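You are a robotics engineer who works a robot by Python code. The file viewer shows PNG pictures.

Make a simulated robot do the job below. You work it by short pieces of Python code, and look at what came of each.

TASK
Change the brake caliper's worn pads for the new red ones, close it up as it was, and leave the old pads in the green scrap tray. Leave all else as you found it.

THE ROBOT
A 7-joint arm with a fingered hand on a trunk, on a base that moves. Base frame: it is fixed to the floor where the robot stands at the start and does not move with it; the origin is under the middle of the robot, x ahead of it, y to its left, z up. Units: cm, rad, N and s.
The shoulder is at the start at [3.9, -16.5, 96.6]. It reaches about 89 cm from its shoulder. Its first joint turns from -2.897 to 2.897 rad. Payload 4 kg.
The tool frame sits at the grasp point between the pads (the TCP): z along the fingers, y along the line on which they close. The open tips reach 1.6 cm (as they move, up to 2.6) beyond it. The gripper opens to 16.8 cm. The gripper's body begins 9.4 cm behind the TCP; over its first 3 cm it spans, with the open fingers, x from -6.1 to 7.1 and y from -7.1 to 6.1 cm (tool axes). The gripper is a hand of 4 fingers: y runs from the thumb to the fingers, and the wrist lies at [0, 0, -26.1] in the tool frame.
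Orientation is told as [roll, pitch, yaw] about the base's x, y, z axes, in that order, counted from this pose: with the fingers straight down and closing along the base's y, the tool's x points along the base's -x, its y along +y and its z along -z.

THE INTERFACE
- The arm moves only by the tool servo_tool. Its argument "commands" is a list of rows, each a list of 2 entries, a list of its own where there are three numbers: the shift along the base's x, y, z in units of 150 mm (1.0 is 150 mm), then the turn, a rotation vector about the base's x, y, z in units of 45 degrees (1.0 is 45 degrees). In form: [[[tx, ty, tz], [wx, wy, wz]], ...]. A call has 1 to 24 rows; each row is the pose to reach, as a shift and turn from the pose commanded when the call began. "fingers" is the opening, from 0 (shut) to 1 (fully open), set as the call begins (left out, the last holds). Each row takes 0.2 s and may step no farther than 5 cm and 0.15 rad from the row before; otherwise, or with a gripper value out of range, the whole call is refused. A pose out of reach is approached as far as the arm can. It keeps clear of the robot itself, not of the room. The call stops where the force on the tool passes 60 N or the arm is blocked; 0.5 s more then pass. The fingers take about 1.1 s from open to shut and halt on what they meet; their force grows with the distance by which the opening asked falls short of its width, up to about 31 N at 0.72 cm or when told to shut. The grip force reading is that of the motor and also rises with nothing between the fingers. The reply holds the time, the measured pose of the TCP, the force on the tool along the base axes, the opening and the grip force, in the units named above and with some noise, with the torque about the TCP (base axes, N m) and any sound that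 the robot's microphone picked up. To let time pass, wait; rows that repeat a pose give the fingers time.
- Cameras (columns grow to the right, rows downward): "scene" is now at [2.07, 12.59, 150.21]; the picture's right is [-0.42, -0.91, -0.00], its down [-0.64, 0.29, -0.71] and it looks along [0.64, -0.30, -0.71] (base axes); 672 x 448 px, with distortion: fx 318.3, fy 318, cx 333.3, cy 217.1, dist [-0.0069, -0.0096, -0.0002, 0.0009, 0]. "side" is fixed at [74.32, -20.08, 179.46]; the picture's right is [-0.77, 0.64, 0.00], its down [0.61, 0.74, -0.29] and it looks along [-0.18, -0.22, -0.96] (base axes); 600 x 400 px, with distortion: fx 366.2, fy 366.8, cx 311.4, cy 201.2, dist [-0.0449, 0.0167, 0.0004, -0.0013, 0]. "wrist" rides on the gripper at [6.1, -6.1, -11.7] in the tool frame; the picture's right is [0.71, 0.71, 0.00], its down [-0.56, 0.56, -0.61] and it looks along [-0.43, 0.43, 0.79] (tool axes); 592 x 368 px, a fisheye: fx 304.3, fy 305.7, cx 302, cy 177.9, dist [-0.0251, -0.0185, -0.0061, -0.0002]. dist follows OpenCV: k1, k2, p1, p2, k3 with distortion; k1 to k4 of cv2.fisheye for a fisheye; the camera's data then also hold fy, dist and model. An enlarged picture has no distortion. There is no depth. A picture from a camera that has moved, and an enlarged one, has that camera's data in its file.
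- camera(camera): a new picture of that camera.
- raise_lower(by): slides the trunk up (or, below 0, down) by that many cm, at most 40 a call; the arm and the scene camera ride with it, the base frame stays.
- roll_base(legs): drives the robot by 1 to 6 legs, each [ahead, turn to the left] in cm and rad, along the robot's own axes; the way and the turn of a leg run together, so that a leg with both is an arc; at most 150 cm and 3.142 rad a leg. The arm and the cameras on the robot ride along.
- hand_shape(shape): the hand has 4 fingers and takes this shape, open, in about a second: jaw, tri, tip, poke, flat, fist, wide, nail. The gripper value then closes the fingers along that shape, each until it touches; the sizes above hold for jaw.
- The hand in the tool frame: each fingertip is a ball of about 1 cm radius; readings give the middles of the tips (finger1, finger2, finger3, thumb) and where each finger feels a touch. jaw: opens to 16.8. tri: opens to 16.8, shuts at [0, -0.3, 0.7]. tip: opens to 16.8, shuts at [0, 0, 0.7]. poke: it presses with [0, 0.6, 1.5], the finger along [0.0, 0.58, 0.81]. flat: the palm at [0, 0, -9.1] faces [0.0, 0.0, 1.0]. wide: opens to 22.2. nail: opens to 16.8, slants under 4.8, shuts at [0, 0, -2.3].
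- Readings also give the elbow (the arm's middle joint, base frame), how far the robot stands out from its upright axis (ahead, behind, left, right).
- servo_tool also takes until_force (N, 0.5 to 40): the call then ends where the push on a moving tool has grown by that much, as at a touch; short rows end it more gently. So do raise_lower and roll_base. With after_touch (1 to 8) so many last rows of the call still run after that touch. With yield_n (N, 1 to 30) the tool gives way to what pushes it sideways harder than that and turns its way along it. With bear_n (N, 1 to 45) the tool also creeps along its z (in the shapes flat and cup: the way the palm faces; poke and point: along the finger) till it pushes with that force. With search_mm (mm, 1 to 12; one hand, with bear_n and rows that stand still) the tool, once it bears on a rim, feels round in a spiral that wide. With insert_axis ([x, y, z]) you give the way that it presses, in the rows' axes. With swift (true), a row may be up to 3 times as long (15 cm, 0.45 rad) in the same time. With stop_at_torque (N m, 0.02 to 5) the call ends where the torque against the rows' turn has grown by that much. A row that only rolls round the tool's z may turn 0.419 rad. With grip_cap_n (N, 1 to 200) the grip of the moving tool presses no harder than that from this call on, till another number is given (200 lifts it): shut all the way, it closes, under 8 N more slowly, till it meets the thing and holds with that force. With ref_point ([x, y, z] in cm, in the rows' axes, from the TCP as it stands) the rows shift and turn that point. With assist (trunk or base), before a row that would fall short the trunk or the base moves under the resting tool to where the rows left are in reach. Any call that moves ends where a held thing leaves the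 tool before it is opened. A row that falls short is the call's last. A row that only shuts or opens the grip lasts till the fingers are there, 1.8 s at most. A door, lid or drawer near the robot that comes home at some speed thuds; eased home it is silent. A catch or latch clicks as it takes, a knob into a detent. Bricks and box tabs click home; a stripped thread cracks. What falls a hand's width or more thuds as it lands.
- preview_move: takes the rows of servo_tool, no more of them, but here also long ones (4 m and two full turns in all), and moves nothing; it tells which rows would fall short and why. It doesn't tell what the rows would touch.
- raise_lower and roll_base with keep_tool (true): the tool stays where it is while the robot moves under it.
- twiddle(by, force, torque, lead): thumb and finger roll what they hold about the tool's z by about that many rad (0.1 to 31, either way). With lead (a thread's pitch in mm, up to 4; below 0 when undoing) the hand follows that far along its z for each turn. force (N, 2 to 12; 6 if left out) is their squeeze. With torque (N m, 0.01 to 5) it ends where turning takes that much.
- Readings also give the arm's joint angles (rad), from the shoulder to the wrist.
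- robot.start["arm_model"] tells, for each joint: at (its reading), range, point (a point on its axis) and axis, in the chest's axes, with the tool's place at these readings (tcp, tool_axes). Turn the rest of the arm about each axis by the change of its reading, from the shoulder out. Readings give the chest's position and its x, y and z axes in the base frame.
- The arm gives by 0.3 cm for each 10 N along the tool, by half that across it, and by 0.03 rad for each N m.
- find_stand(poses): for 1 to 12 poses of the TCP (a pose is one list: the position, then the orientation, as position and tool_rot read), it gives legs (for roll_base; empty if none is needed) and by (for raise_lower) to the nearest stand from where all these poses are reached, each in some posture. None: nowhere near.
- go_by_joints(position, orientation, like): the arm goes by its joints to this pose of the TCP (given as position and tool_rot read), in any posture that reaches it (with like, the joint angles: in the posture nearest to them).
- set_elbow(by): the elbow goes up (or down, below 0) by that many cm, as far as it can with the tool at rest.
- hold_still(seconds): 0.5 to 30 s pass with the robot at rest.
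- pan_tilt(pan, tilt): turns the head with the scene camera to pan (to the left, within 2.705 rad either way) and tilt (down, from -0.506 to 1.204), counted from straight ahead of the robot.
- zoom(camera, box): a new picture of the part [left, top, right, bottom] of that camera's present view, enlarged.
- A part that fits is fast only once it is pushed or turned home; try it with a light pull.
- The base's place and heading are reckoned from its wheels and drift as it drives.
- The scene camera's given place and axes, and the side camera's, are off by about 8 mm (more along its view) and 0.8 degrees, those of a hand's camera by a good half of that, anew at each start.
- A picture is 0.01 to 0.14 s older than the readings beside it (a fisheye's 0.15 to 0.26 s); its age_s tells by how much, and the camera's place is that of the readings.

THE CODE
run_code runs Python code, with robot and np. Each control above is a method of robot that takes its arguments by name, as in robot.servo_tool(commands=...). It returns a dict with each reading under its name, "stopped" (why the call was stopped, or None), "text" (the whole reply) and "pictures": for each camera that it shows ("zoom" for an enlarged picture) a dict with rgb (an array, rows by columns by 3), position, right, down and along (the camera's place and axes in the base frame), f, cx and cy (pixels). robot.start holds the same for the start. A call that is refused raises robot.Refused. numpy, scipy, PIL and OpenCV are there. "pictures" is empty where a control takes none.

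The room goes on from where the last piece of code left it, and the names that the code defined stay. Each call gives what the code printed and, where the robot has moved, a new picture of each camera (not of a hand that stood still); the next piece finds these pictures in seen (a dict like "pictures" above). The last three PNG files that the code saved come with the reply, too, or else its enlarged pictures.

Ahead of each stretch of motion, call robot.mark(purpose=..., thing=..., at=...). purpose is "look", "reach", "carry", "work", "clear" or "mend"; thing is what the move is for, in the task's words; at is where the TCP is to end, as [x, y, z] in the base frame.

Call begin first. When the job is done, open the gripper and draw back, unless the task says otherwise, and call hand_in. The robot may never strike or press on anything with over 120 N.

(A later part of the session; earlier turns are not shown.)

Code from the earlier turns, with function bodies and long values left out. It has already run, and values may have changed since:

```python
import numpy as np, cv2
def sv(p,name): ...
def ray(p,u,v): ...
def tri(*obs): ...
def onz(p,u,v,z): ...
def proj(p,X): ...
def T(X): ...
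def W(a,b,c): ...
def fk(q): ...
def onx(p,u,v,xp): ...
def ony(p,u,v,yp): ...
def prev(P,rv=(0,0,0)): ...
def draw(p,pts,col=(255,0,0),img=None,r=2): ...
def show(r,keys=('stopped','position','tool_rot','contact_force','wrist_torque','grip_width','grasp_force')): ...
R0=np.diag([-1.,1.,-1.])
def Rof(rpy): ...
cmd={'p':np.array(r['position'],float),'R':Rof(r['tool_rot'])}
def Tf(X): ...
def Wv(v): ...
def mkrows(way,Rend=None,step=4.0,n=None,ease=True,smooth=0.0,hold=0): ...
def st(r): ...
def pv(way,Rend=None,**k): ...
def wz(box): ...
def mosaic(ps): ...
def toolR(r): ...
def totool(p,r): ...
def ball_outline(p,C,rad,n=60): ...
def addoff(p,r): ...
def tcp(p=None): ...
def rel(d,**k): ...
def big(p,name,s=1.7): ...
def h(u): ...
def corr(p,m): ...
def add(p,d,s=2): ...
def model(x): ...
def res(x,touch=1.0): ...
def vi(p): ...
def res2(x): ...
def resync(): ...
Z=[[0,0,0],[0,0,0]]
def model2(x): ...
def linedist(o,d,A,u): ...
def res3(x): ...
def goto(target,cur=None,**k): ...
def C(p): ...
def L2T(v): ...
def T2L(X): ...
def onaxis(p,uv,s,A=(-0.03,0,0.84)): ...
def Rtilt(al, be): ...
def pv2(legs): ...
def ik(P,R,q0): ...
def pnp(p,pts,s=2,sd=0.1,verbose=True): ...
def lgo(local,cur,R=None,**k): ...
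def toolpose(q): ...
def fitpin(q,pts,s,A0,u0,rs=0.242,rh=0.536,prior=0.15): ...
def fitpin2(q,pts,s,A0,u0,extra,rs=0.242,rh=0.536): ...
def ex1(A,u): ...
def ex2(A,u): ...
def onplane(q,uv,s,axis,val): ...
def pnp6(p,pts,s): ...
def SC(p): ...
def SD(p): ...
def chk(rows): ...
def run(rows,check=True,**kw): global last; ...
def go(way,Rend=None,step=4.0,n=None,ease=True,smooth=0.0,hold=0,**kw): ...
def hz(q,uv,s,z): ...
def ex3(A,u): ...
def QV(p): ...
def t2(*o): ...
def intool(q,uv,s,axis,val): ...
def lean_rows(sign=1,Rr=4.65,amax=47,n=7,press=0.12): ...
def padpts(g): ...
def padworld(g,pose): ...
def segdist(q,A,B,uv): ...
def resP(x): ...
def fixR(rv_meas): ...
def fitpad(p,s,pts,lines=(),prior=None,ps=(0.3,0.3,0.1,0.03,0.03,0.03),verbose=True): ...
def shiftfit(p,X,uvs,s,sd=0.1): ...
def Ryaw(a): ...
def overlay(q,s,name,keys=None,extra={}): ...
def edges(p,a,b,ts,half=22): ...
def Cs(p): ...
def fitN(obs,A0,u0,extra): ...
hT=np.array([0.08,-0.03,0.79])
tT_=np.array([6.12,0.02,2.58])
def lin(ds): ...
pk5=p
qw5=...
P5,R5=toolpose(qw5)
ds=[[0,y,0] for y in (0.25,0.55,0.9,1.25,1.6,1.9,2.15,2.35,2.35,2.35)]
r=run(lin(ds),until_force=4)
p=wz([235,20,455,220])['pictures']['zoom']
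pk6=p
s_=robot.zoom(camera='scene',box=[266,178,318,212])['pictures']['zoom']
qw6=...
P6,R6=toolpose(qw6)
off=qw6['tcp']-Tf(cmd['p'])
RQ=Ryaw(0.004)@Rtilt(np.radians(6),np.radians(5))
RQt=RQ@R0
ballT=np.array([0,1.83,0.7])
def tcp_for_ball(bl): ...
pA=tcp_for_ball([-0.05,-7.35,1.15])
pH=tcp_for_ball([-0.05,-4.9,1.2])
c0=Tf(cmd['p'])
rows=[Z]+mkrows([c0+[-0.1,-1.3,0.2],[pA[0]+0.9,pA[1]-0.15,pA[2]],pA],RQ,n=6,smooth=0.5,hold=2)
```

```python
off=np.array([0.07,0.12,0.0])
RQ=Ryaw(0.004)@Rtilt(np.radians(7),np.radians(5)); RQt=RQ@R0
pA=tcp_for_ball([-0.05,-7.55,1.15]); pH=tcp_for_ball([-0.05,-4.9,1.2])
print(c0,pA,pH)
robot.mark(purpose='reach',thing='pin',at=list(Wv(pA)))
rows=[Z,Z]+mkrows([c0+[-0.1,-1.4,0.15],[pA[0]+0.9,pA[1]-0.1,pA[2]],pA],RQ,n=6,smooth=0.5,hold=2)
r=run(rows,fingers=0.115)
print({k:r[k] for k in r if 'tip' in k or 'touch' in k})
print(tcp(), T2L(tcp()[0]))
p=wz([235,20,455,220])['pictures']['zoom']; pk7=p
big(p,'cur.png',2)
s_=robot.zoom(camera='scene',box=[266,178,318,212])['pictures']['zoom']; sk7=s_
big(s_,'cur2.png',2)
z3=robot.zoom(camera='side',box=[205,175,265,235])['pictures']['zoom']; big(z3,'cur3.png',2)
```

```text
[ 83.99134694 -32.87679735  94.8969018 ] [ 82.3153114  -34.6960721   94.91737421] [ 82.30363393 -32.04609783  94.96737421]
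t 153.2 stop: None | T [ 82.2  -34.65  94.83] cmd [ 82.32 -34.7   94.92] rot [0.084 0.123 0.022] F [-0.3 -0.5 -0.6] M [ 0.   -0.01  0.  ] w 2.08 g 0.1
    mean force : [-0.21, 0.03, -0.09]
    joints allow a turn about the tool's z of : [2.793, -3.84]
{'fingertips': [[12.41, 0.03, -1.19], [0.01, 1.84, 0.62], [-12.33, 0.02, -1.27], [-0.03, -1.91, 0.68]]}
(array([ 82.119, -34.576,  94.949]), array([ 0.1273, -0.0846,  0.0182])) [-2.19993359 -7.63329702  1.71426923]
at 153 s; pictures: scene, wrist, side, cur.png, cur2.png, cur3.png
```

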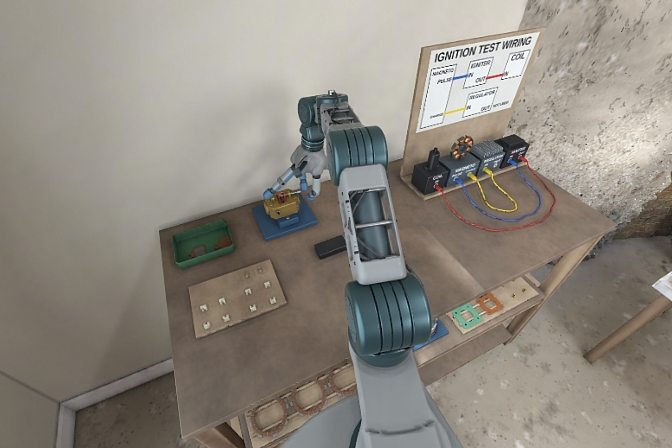

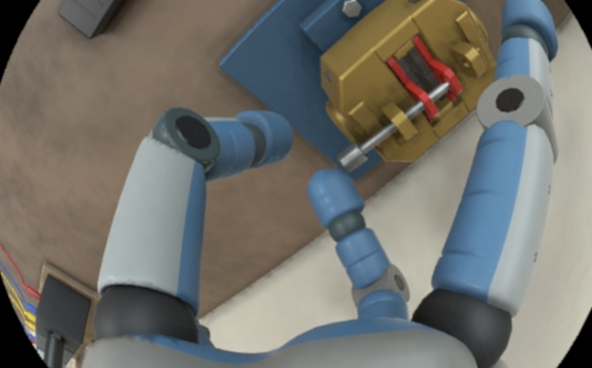

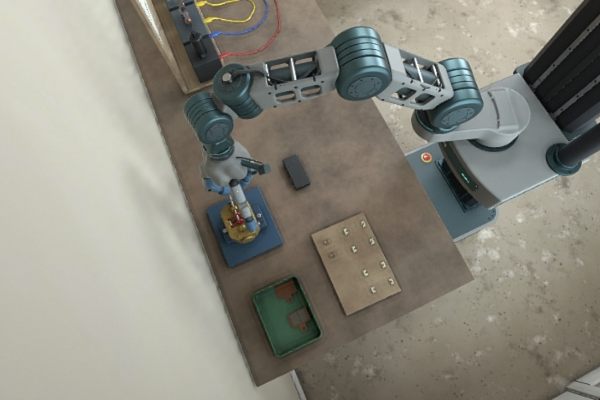

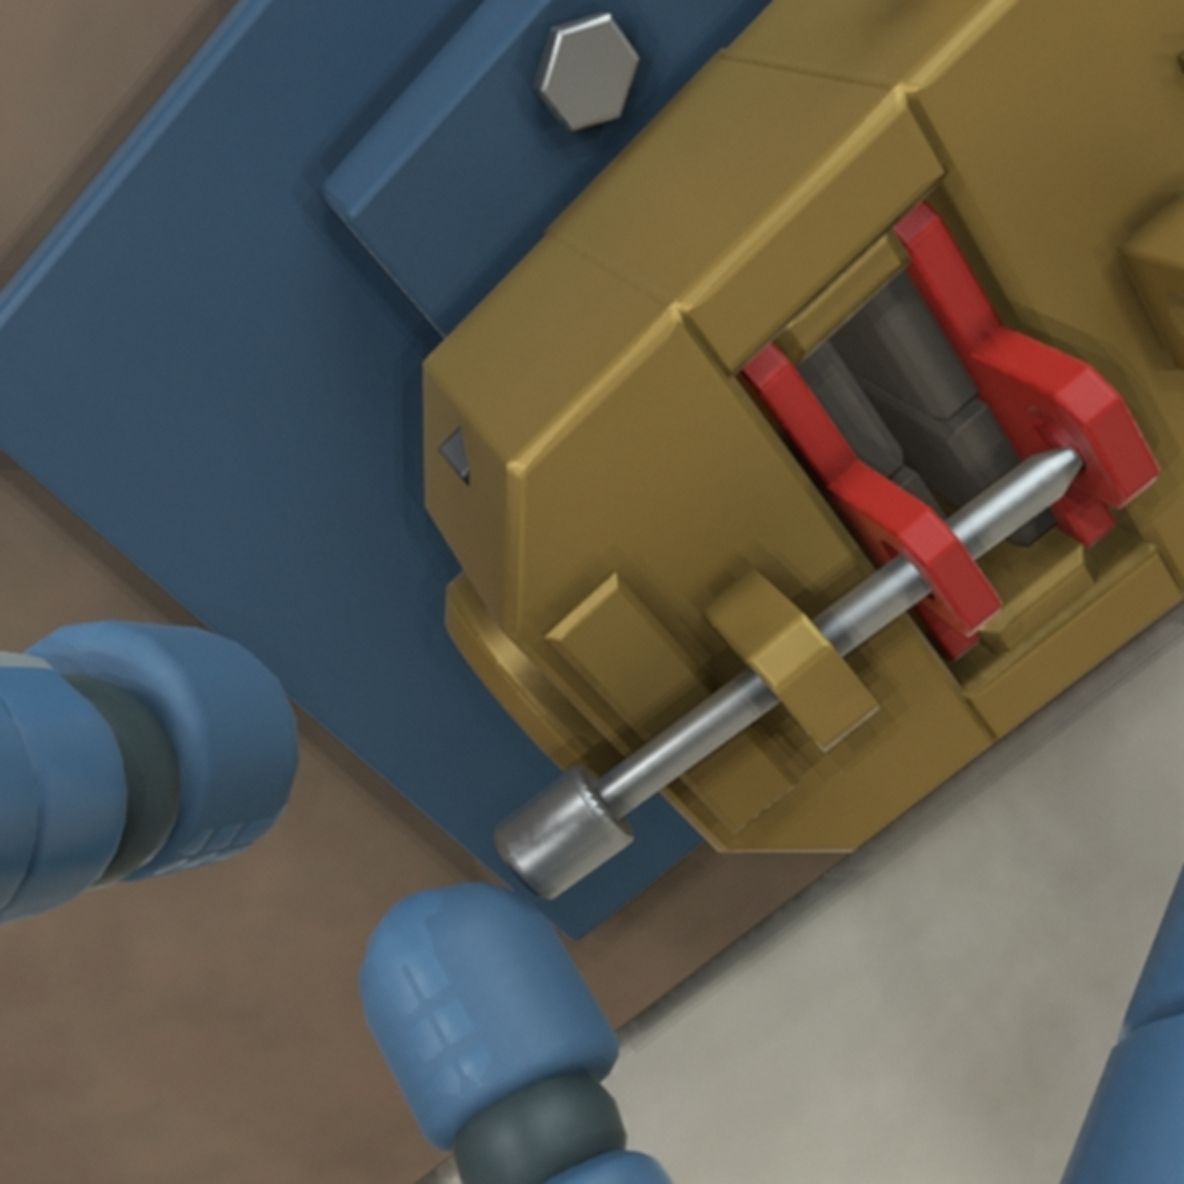

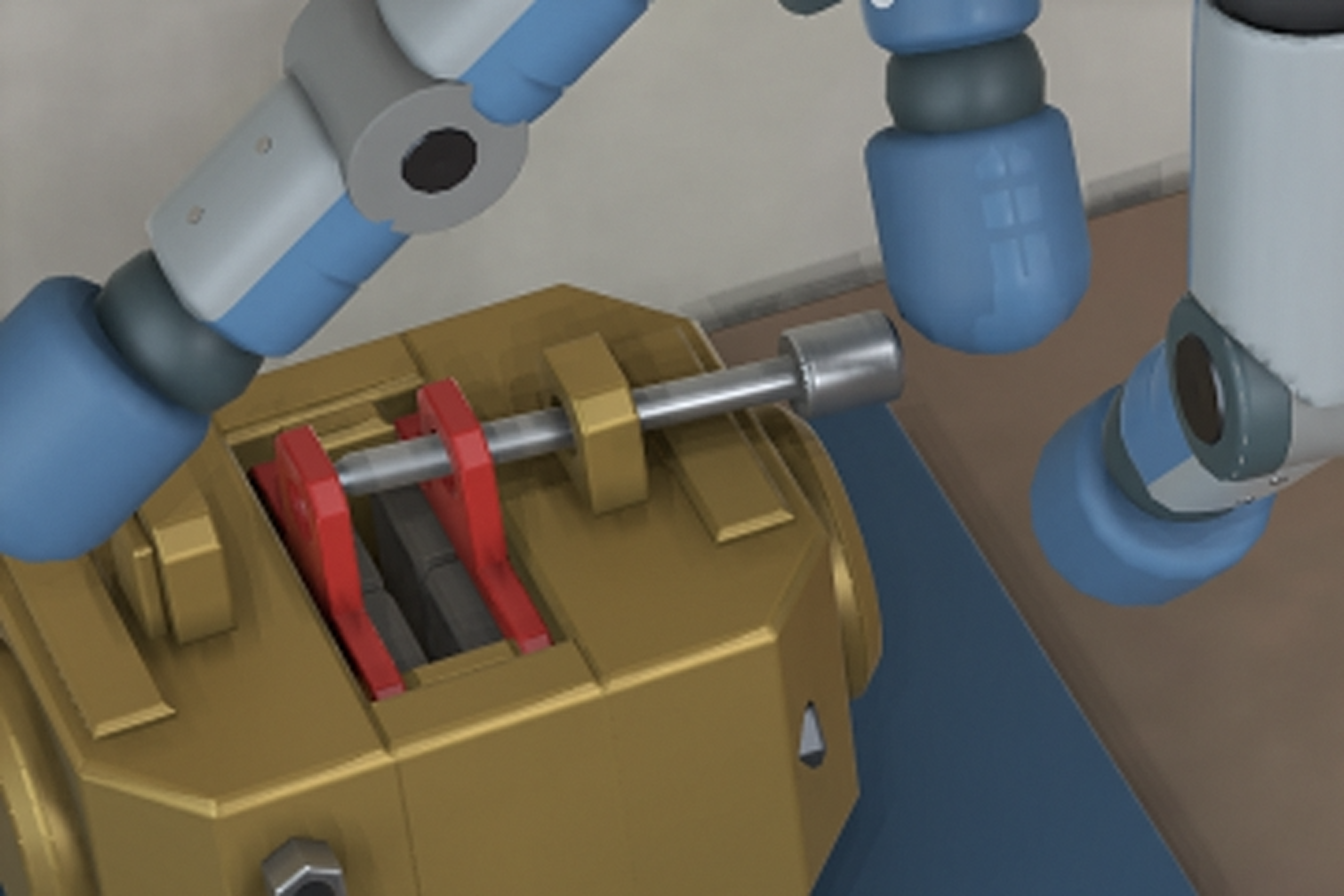

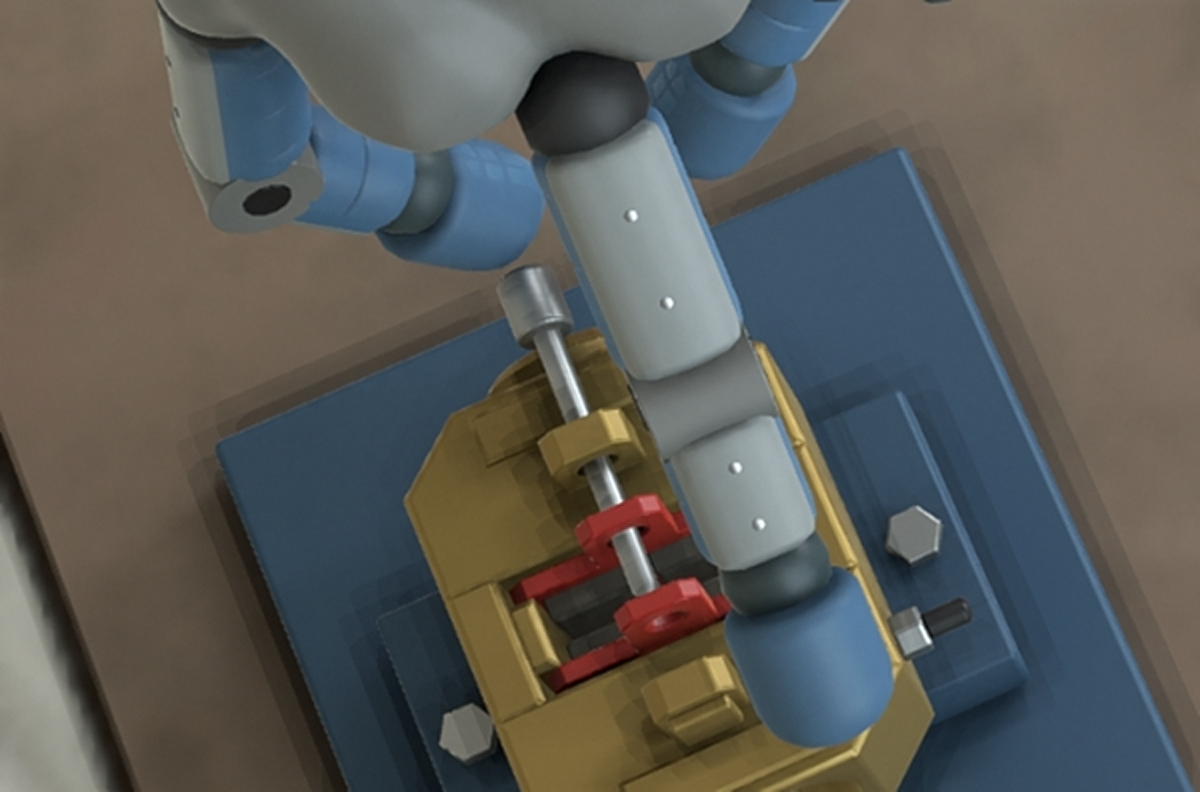

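```python
qw7=pnp(pk7,dict(tnR=(516,467),tfR=(851,852),tcfR=(724,852),sfR=(995,738),gRa=(615,575),gRb=(549,638),lRc=(826,750),lRd=(879,708),snR=(679,310),snL=(902,91),pnR=(737,372),pnL=(944,173),bolt=(588,70)),sd=0.3)
P7,R7=toolpose(qw7)
print('ball',T2L(Tf(P7+R7@np.array([0,1.87,0.66]))).round(3))
z1=wz([415,65,470,115])['pictures']['zoom']; big(z1,'cur.png',2)
for x in (-0.1,0,0.1): print(x,'tip',onplane(qw7,(1078,457),2,0,x),'in',onplane(qw7,(607,800),2,0,x),'end',onplane(qw7,(524,866),2,0,x),'hole',onplane(qw7,(1068,445),2,0,x))
d3=pnp6(z3,dict(sfR=(452,597),sfL=(499,721),pfR=(497,581),pfL=(546,701),tfR=(405,498),tcfR=(451,413),tnL=(934,715)),2);q3=dict(z3);q3['position']=z3['position']+Wv(d3)
print('side head',onplane(q3,(543,328),2,2,0.7),'shank',onplane(q3,(642,585),2,2,1.1),onplane(q3,(603,480),2,2,0.95),'padL hole',onplane(q3,(667,620),2,1,1.1),'ball',onplane(q3,(490,212),2,2,1.15))
```

```text
shift [ 0.162  0.02  -0.002] TCP [ 82.281 -34.556  94.947] local [-2.037 -7.614  1.712] res [-0.6  0.9  1.  -1.5 -0.3 -1.2  0.1  1.  -0.   1.   0.2 -0.7 -0.6 -0.1 -0.4 -0.5 -0.2 -0.1  0.8  0.2 -4.6  2.3  1.8 -1.1  0.5  0.1]
ball [-0.119 -7.515  1.219]
-0.1 tip [-0.1    0.613  1.325] in [-0.1   -4.978  0.678] end [-0.1   -6.208  0.623] hole [-0.1    0.667  1.079]
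0 tip [0.    0.653 1.199] in [ 0.    -4.999  0.545] end [ 0.    -6.241  0.489] hole [0.    0.708 0.95 ]
0.1 tip [0.1   0.693 1.072] in [ 0.1   -5.019  0.412] end [ 0.1   -6.274  0.355] hole [0.1   0.748 0.822]
[ 0.51 -2.31 -4.8 ] [ -1.8   4.    0.6   7.4  -0.    1.7   1.5   6.9   0.7   0.4   2.6  -1.7  -3.6 -18.7   0.5  -2.3  -4.8]
side head [ 0.206 -5.032  0.7  ] shank [0.262 0.121 1.1  ] [ 0.216 -1.944  0.95 ] padL hole [0.03  1.1   1.862] ball [ 0.258 -7.235  1.15 ]
at 153 s; pictures: cur.png
```

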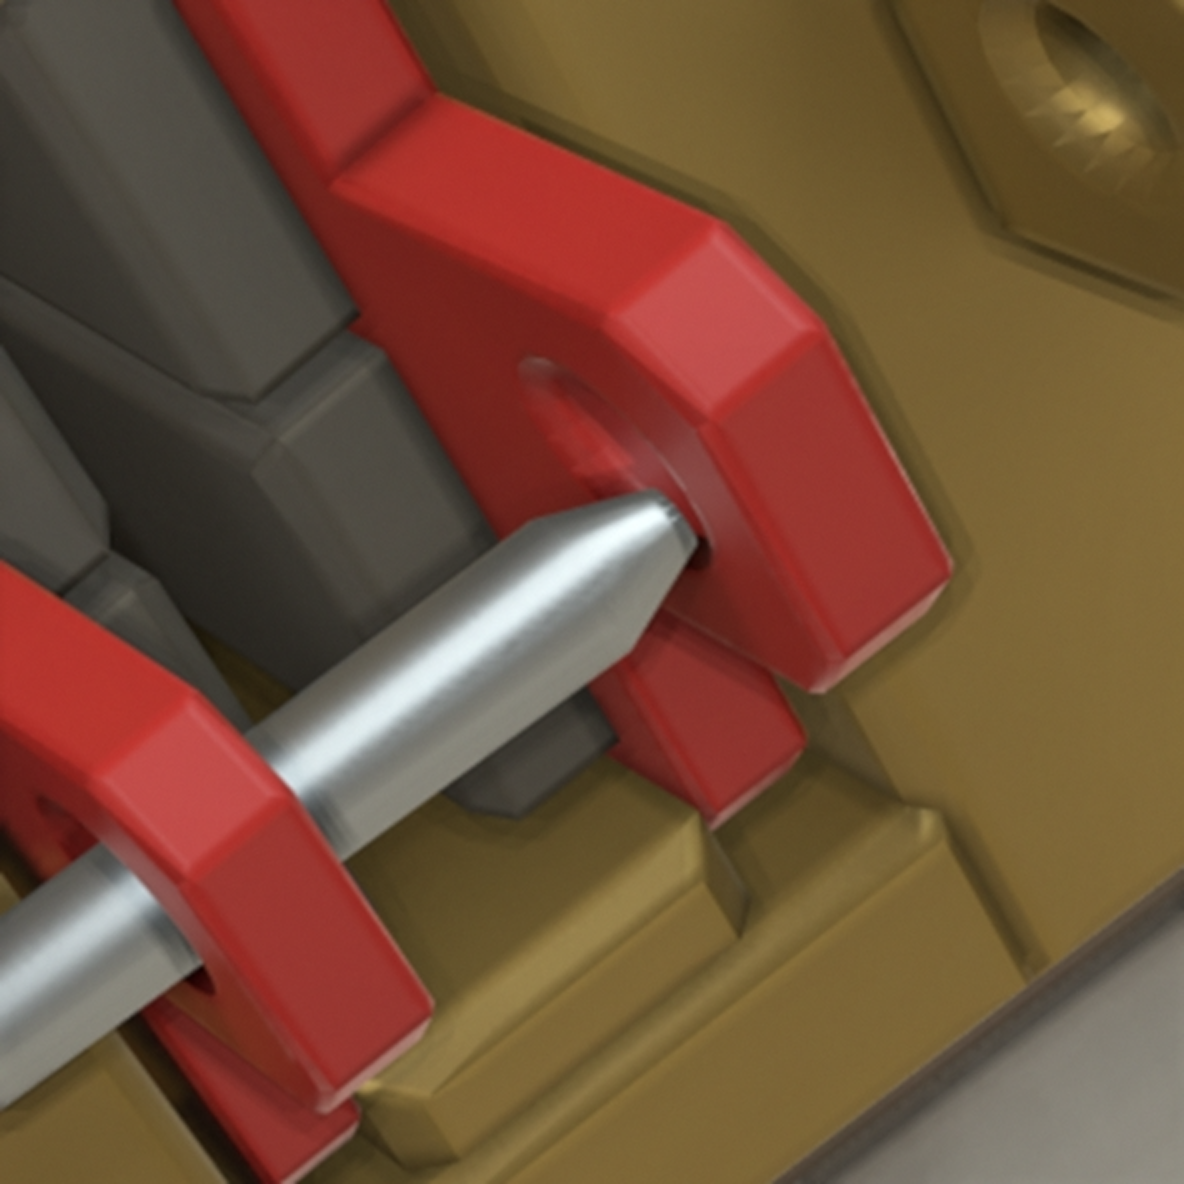

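```python
d3=pnp6(z3,dict(sfR=(452,597),sfL=(499,721),pfR=(497,581),pfL=(546,701),tfR=(405,498),tcfR=(451,413),bolt=(914,532)),2);q3=dict(z3);q3['position']=z3['position']+Wv(d3)
print('side head',onplane(q3,(543,328),2,2,0.6),'shank',onplane(q3,(642,585),2,2,1.15),onplane(q3,(603,480),2,2,0.95),'padL hole',onplane(q3,(667,620),2,2,0.88),'ball',onplane(q3,(490,212),2,2,1.15))
z4_=robot.zoom(camera='side',box=[222,192,250,222])['pictures']['zoom']; big(z4_,'cur.png',2.5)
```

```text
[-0.04 -0.66 -0.07] [-1.7  0.3 -0.8  0.  -1.3 -1.5 -1.2  0.1  2.  -0.4  2.5 -0.1  0.5  1.7 -0.  -0.7 -0.1]
side head [ 0.077 -5.172  0.6  ] shank [0.125 0.329 1.15 ] [ 0.08  -1.871  0.95 ] padL hole [-0.029  1.043  0.88 ] ball [ 0.126 -7.478  1.15 ]
at 153 s; pictures: cur.png
```

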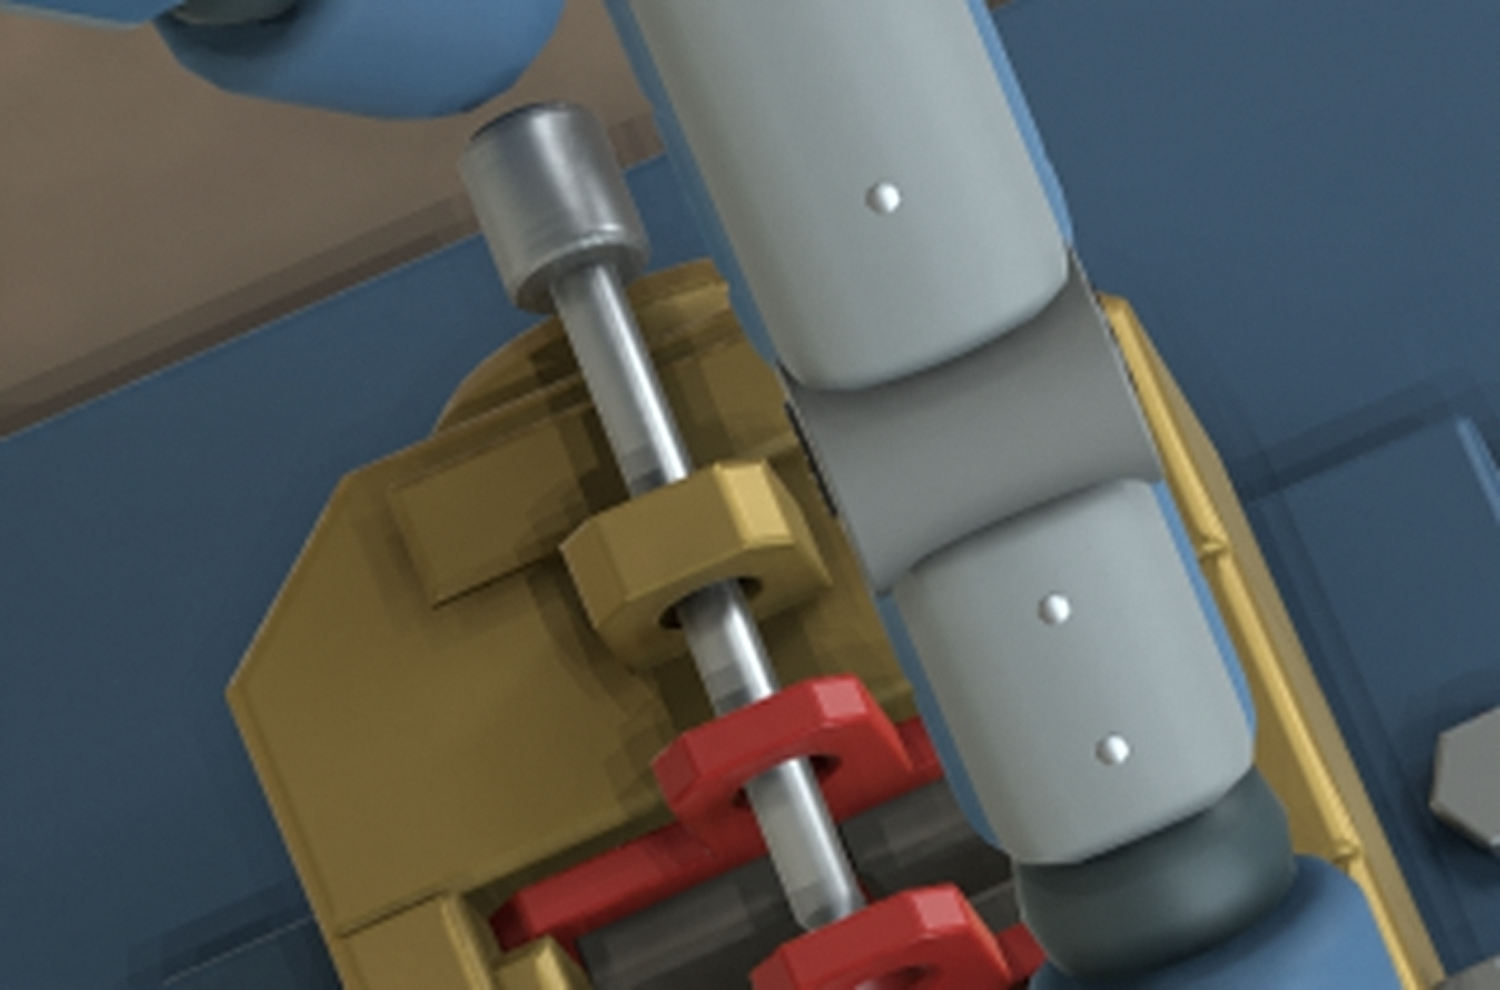

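```python
robot.mark(purpose='work',thing='pin',at=list(Wv(pH)))
ds=[[-0.02,0.0,-0.35],[-0.03,0.05,-0.65],[-0.02,0.2,-0.65],[0.02,0.38,-0.52],[0.06,0.56,-0.35],[0.1,0.74,-0.2],[0.1,0.95,-0.12],[0.08,1.2,-0.1],[0.08,1.2,-0.1],[0.08,1.2,-0.1]]
r=run(lin(ds),until_force=3.5)
print({k:r[k] for k in r if 'tip' in k or 'touch' in k})
print(tcp(), T2L(tcp()[0]))
p=wz([290,30,490,220])['pictures']['zoom']; pk8=p
big(p,'cur.png',2)
s_=robot.zoom(camera='scene',box=[266,178,318,212])['pictures']['zoom']; sk8=s_
big(s_,'cur2.png',2)
```

```text
t 155.4 stop: None | T [ 82.37 -33.47  94.64] cmd [ 82.4  -33.5   94.82] rot [0.086 0.123 0.022] F [ 0.8  0.  -0.4] M [ 0.01  0.01 -0.02] w 2.08 g 0.0
    mean force : [-0.02, -0.03, 0.31]
    joints allow a turn about the tool's z of : [2.967, -3.84]
{'fingertips': [[12.41, 0.03, -1.19], [0.01, 1.84, 0.62], [-12.33, 0.02, -1.27], [-0.03, -1.91, 0.68]]}
(array([ 82.397, -33.571,  94.774]), array([ 0.1256, -0.0842,  0.0174])) [-1.91750766 -6.62953181  1.53926923]
at 155 s; pictures: scene, wrist, side, cur.png, cur2.png
```

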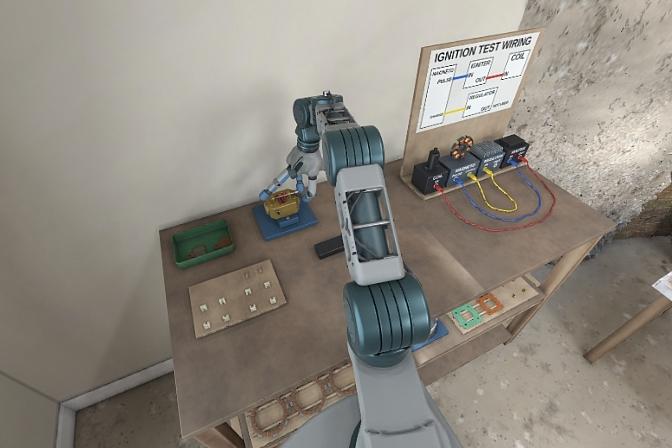

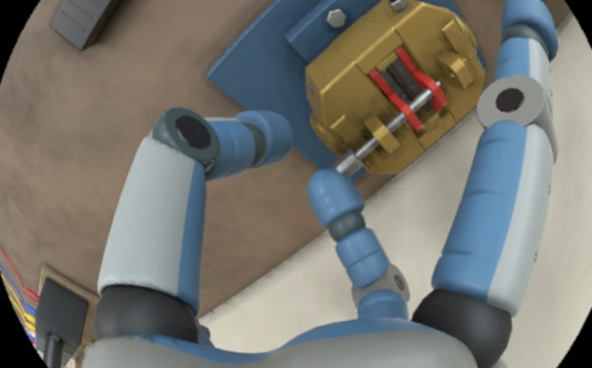

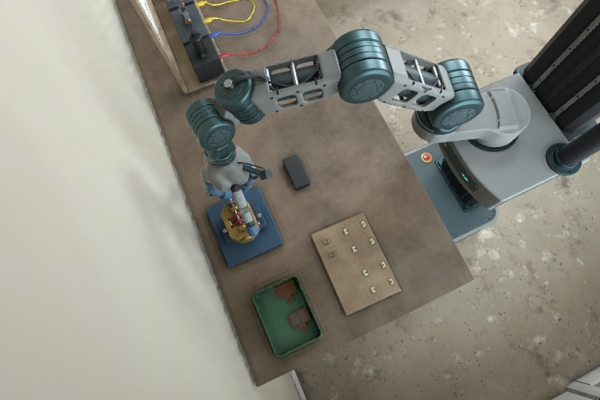

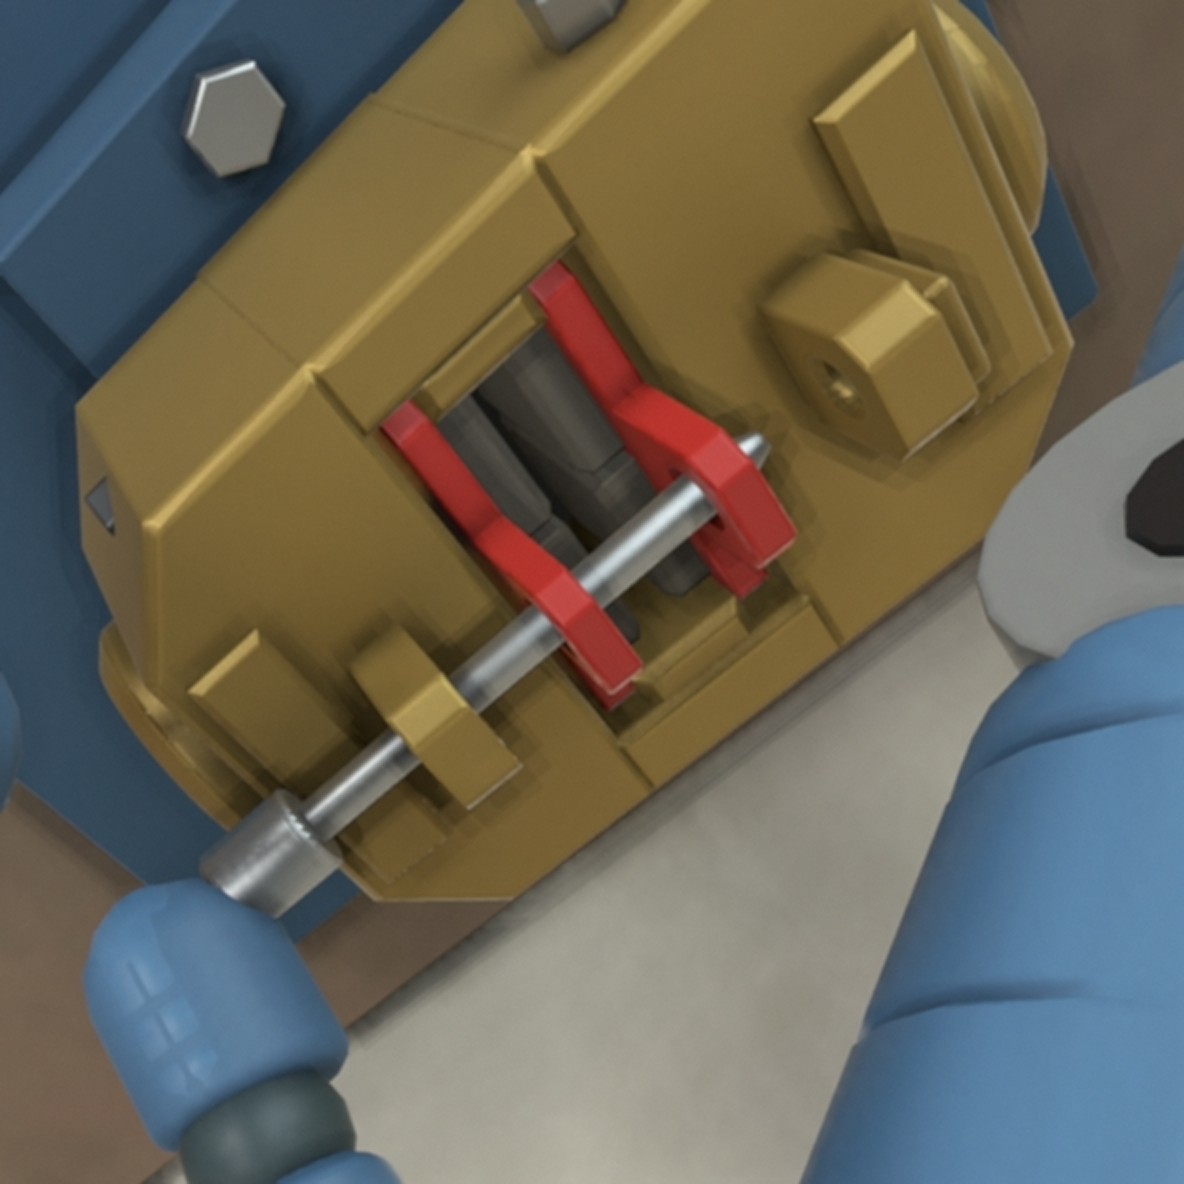

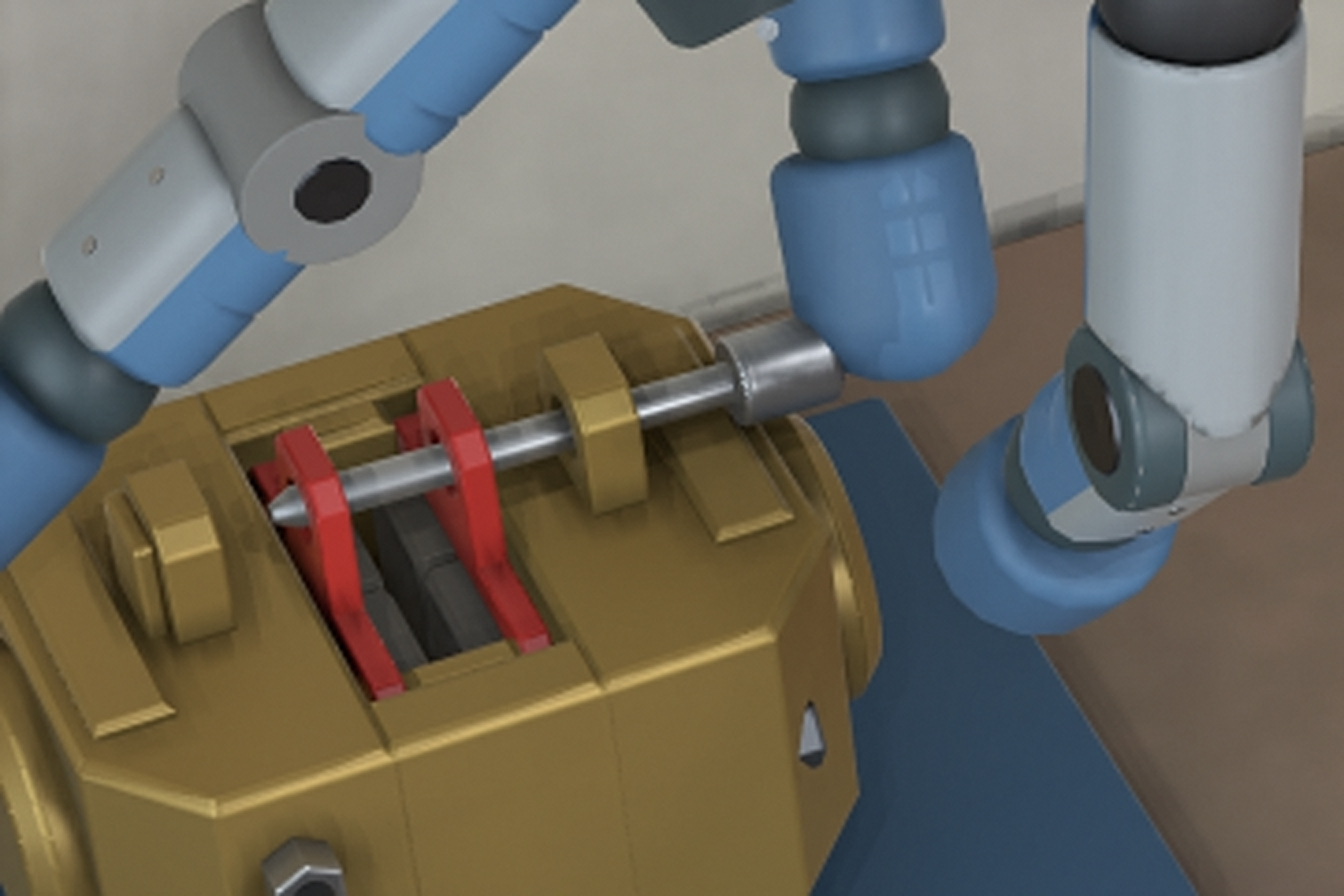

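```python
qw8=pnp(pk8,dict(tnR=(152,526),tfR=(513,899),tcfR=(379,899),sfR=(653,788),sfL=(840,645),gRa=(257,632),gRb=(191,690),lRc=(470,808),lRd=(522,765),snR=(310,371),snL=(529,154),pnR=(368,434),pnL=(577,236),bolt=(235,117),gLa=(912,34),gLb=(815,121)),sd=0.3)
P8,R8=toolpose(qw8)
b8=T2L(Tf(P8+R8@np.array([0,1.87,0.66])));print('ball',b8.round(3),'in',onplane(qw8,(315,828),2,0,-0.03),'tip',onplane(qw8,(764,440),2,0,-0.03))
dz=float(np.clip(1.22-b8[2],0,0.25))
ds=[[0,0.2,dz*0.4],[0,0.45,dz*0.8],[0,0.7,dz],[0,0.95,dz],[0,1.15,dz],[0,1.3,dz],[0,1.45,dz],[0,1.6,dz],[0,1.75,dz],[0,1.9,dz],[0,1.9,dz],[0,1.9,dz]]
r=run(lin(ds),until_force=8)
print(r['text'][:900])
print(tcp(), T2L(tcp()[0]))
p=wz([280,30,480,220])['pictures']['zoom']; pk9=p
big(p,'cur.png',2)
s_=robot.zoom(camera='scene',box=[266,178,318,212])['pictures']['zoom']; sk9=s_
big(s_,'cur2.png',2)
```

```text
shift [0.032 0.119 0.106] TCP [ 82.429 -33.452  94.88 ] local [-1.885 -6.51   1.646] res [-0.4  0.7 -0.5 -1.8  0.3 -1.  -0.4 -0.2 -0.7 -0.1 -0.5  0.6  0.4  0.8 -1.2 -0.7 -1.1 -0.2  0.5  0.2  0.6  1.8 -2.   0.9  0.8 -1.   0.2  0.7  1.  -0.1  3.  -1.2]
ball [ 0.033 -6.413  1.152] in [-0.03  -4.257  0.956] tip [-0.03   1.475  0.791]
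t 158.4 stop: None | T [ 82.35 -31.87  94.87] cmd [ 82.4  -31.6   94.89] rot [0.085 0.125 0.011] F [-0.9 -5.3  0.4] M [-0.01  0.02 -0.1 ] w 2.05 g 0.0
    mean force : [-1.64, -5.63, 0.31]
    touch : [None, [0.67, 1.87, 0.95], None, None]
    joints allow a turn about the tool's z of : [2.793, -4.014]
clock: 158.4
position: [71.02, -52.47, 94.87]
tool_rot: [0.085, 0.125, -1.827]
contact_force: [-2.3, -4.9, 0.4]
mean force: [-1.64, -5.63, 0.31]
wrist_torque: [0.0, 0.02, -0.1]
grip_width: 2.05
grasp_force: 0.0
shape: tip
fingertips: [[12.41, 0.03, -1.19], [0.01, 1.84, 0.62], [-12.33, 0.02, -1.27], [-0.03, -1.91, 0.68]]
touch: [-, [0.67, 1.87, 0.95], -, -]
joint angles: [0.297, -0.099, 0.815, 1.07, -0.363, 1.175, 0.134]
elbow: [41.92, -44.47, 125.88]
joints allow a turn about the tool's z of: [2.793, -4.014]
trunk travel left (down, up): [-59.0, 0.0]
robot x, y, heading: [2.68, -24.42, -0.272]
stands out: [79.6, 25.5, 26.7, 26.7]
chest position: [2.94, -24.5, 110.56]
chest axes: [[0.9635, -0.2679, 0.0001], [0.2679, 0.9635, 0.0005], [-0.0002, -0.0005, 1.0]]
head pan, tilt: [-0.431, 0.784]
(array([ 82.297, -31.835,  94.897]), array([ 0.125 , -0.0868,  0.0049])) [-2.00985685 -4.89310801  1.66226923]
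at 158 s; pictures: scene, wrist, side, cur.png, cur2.png
```

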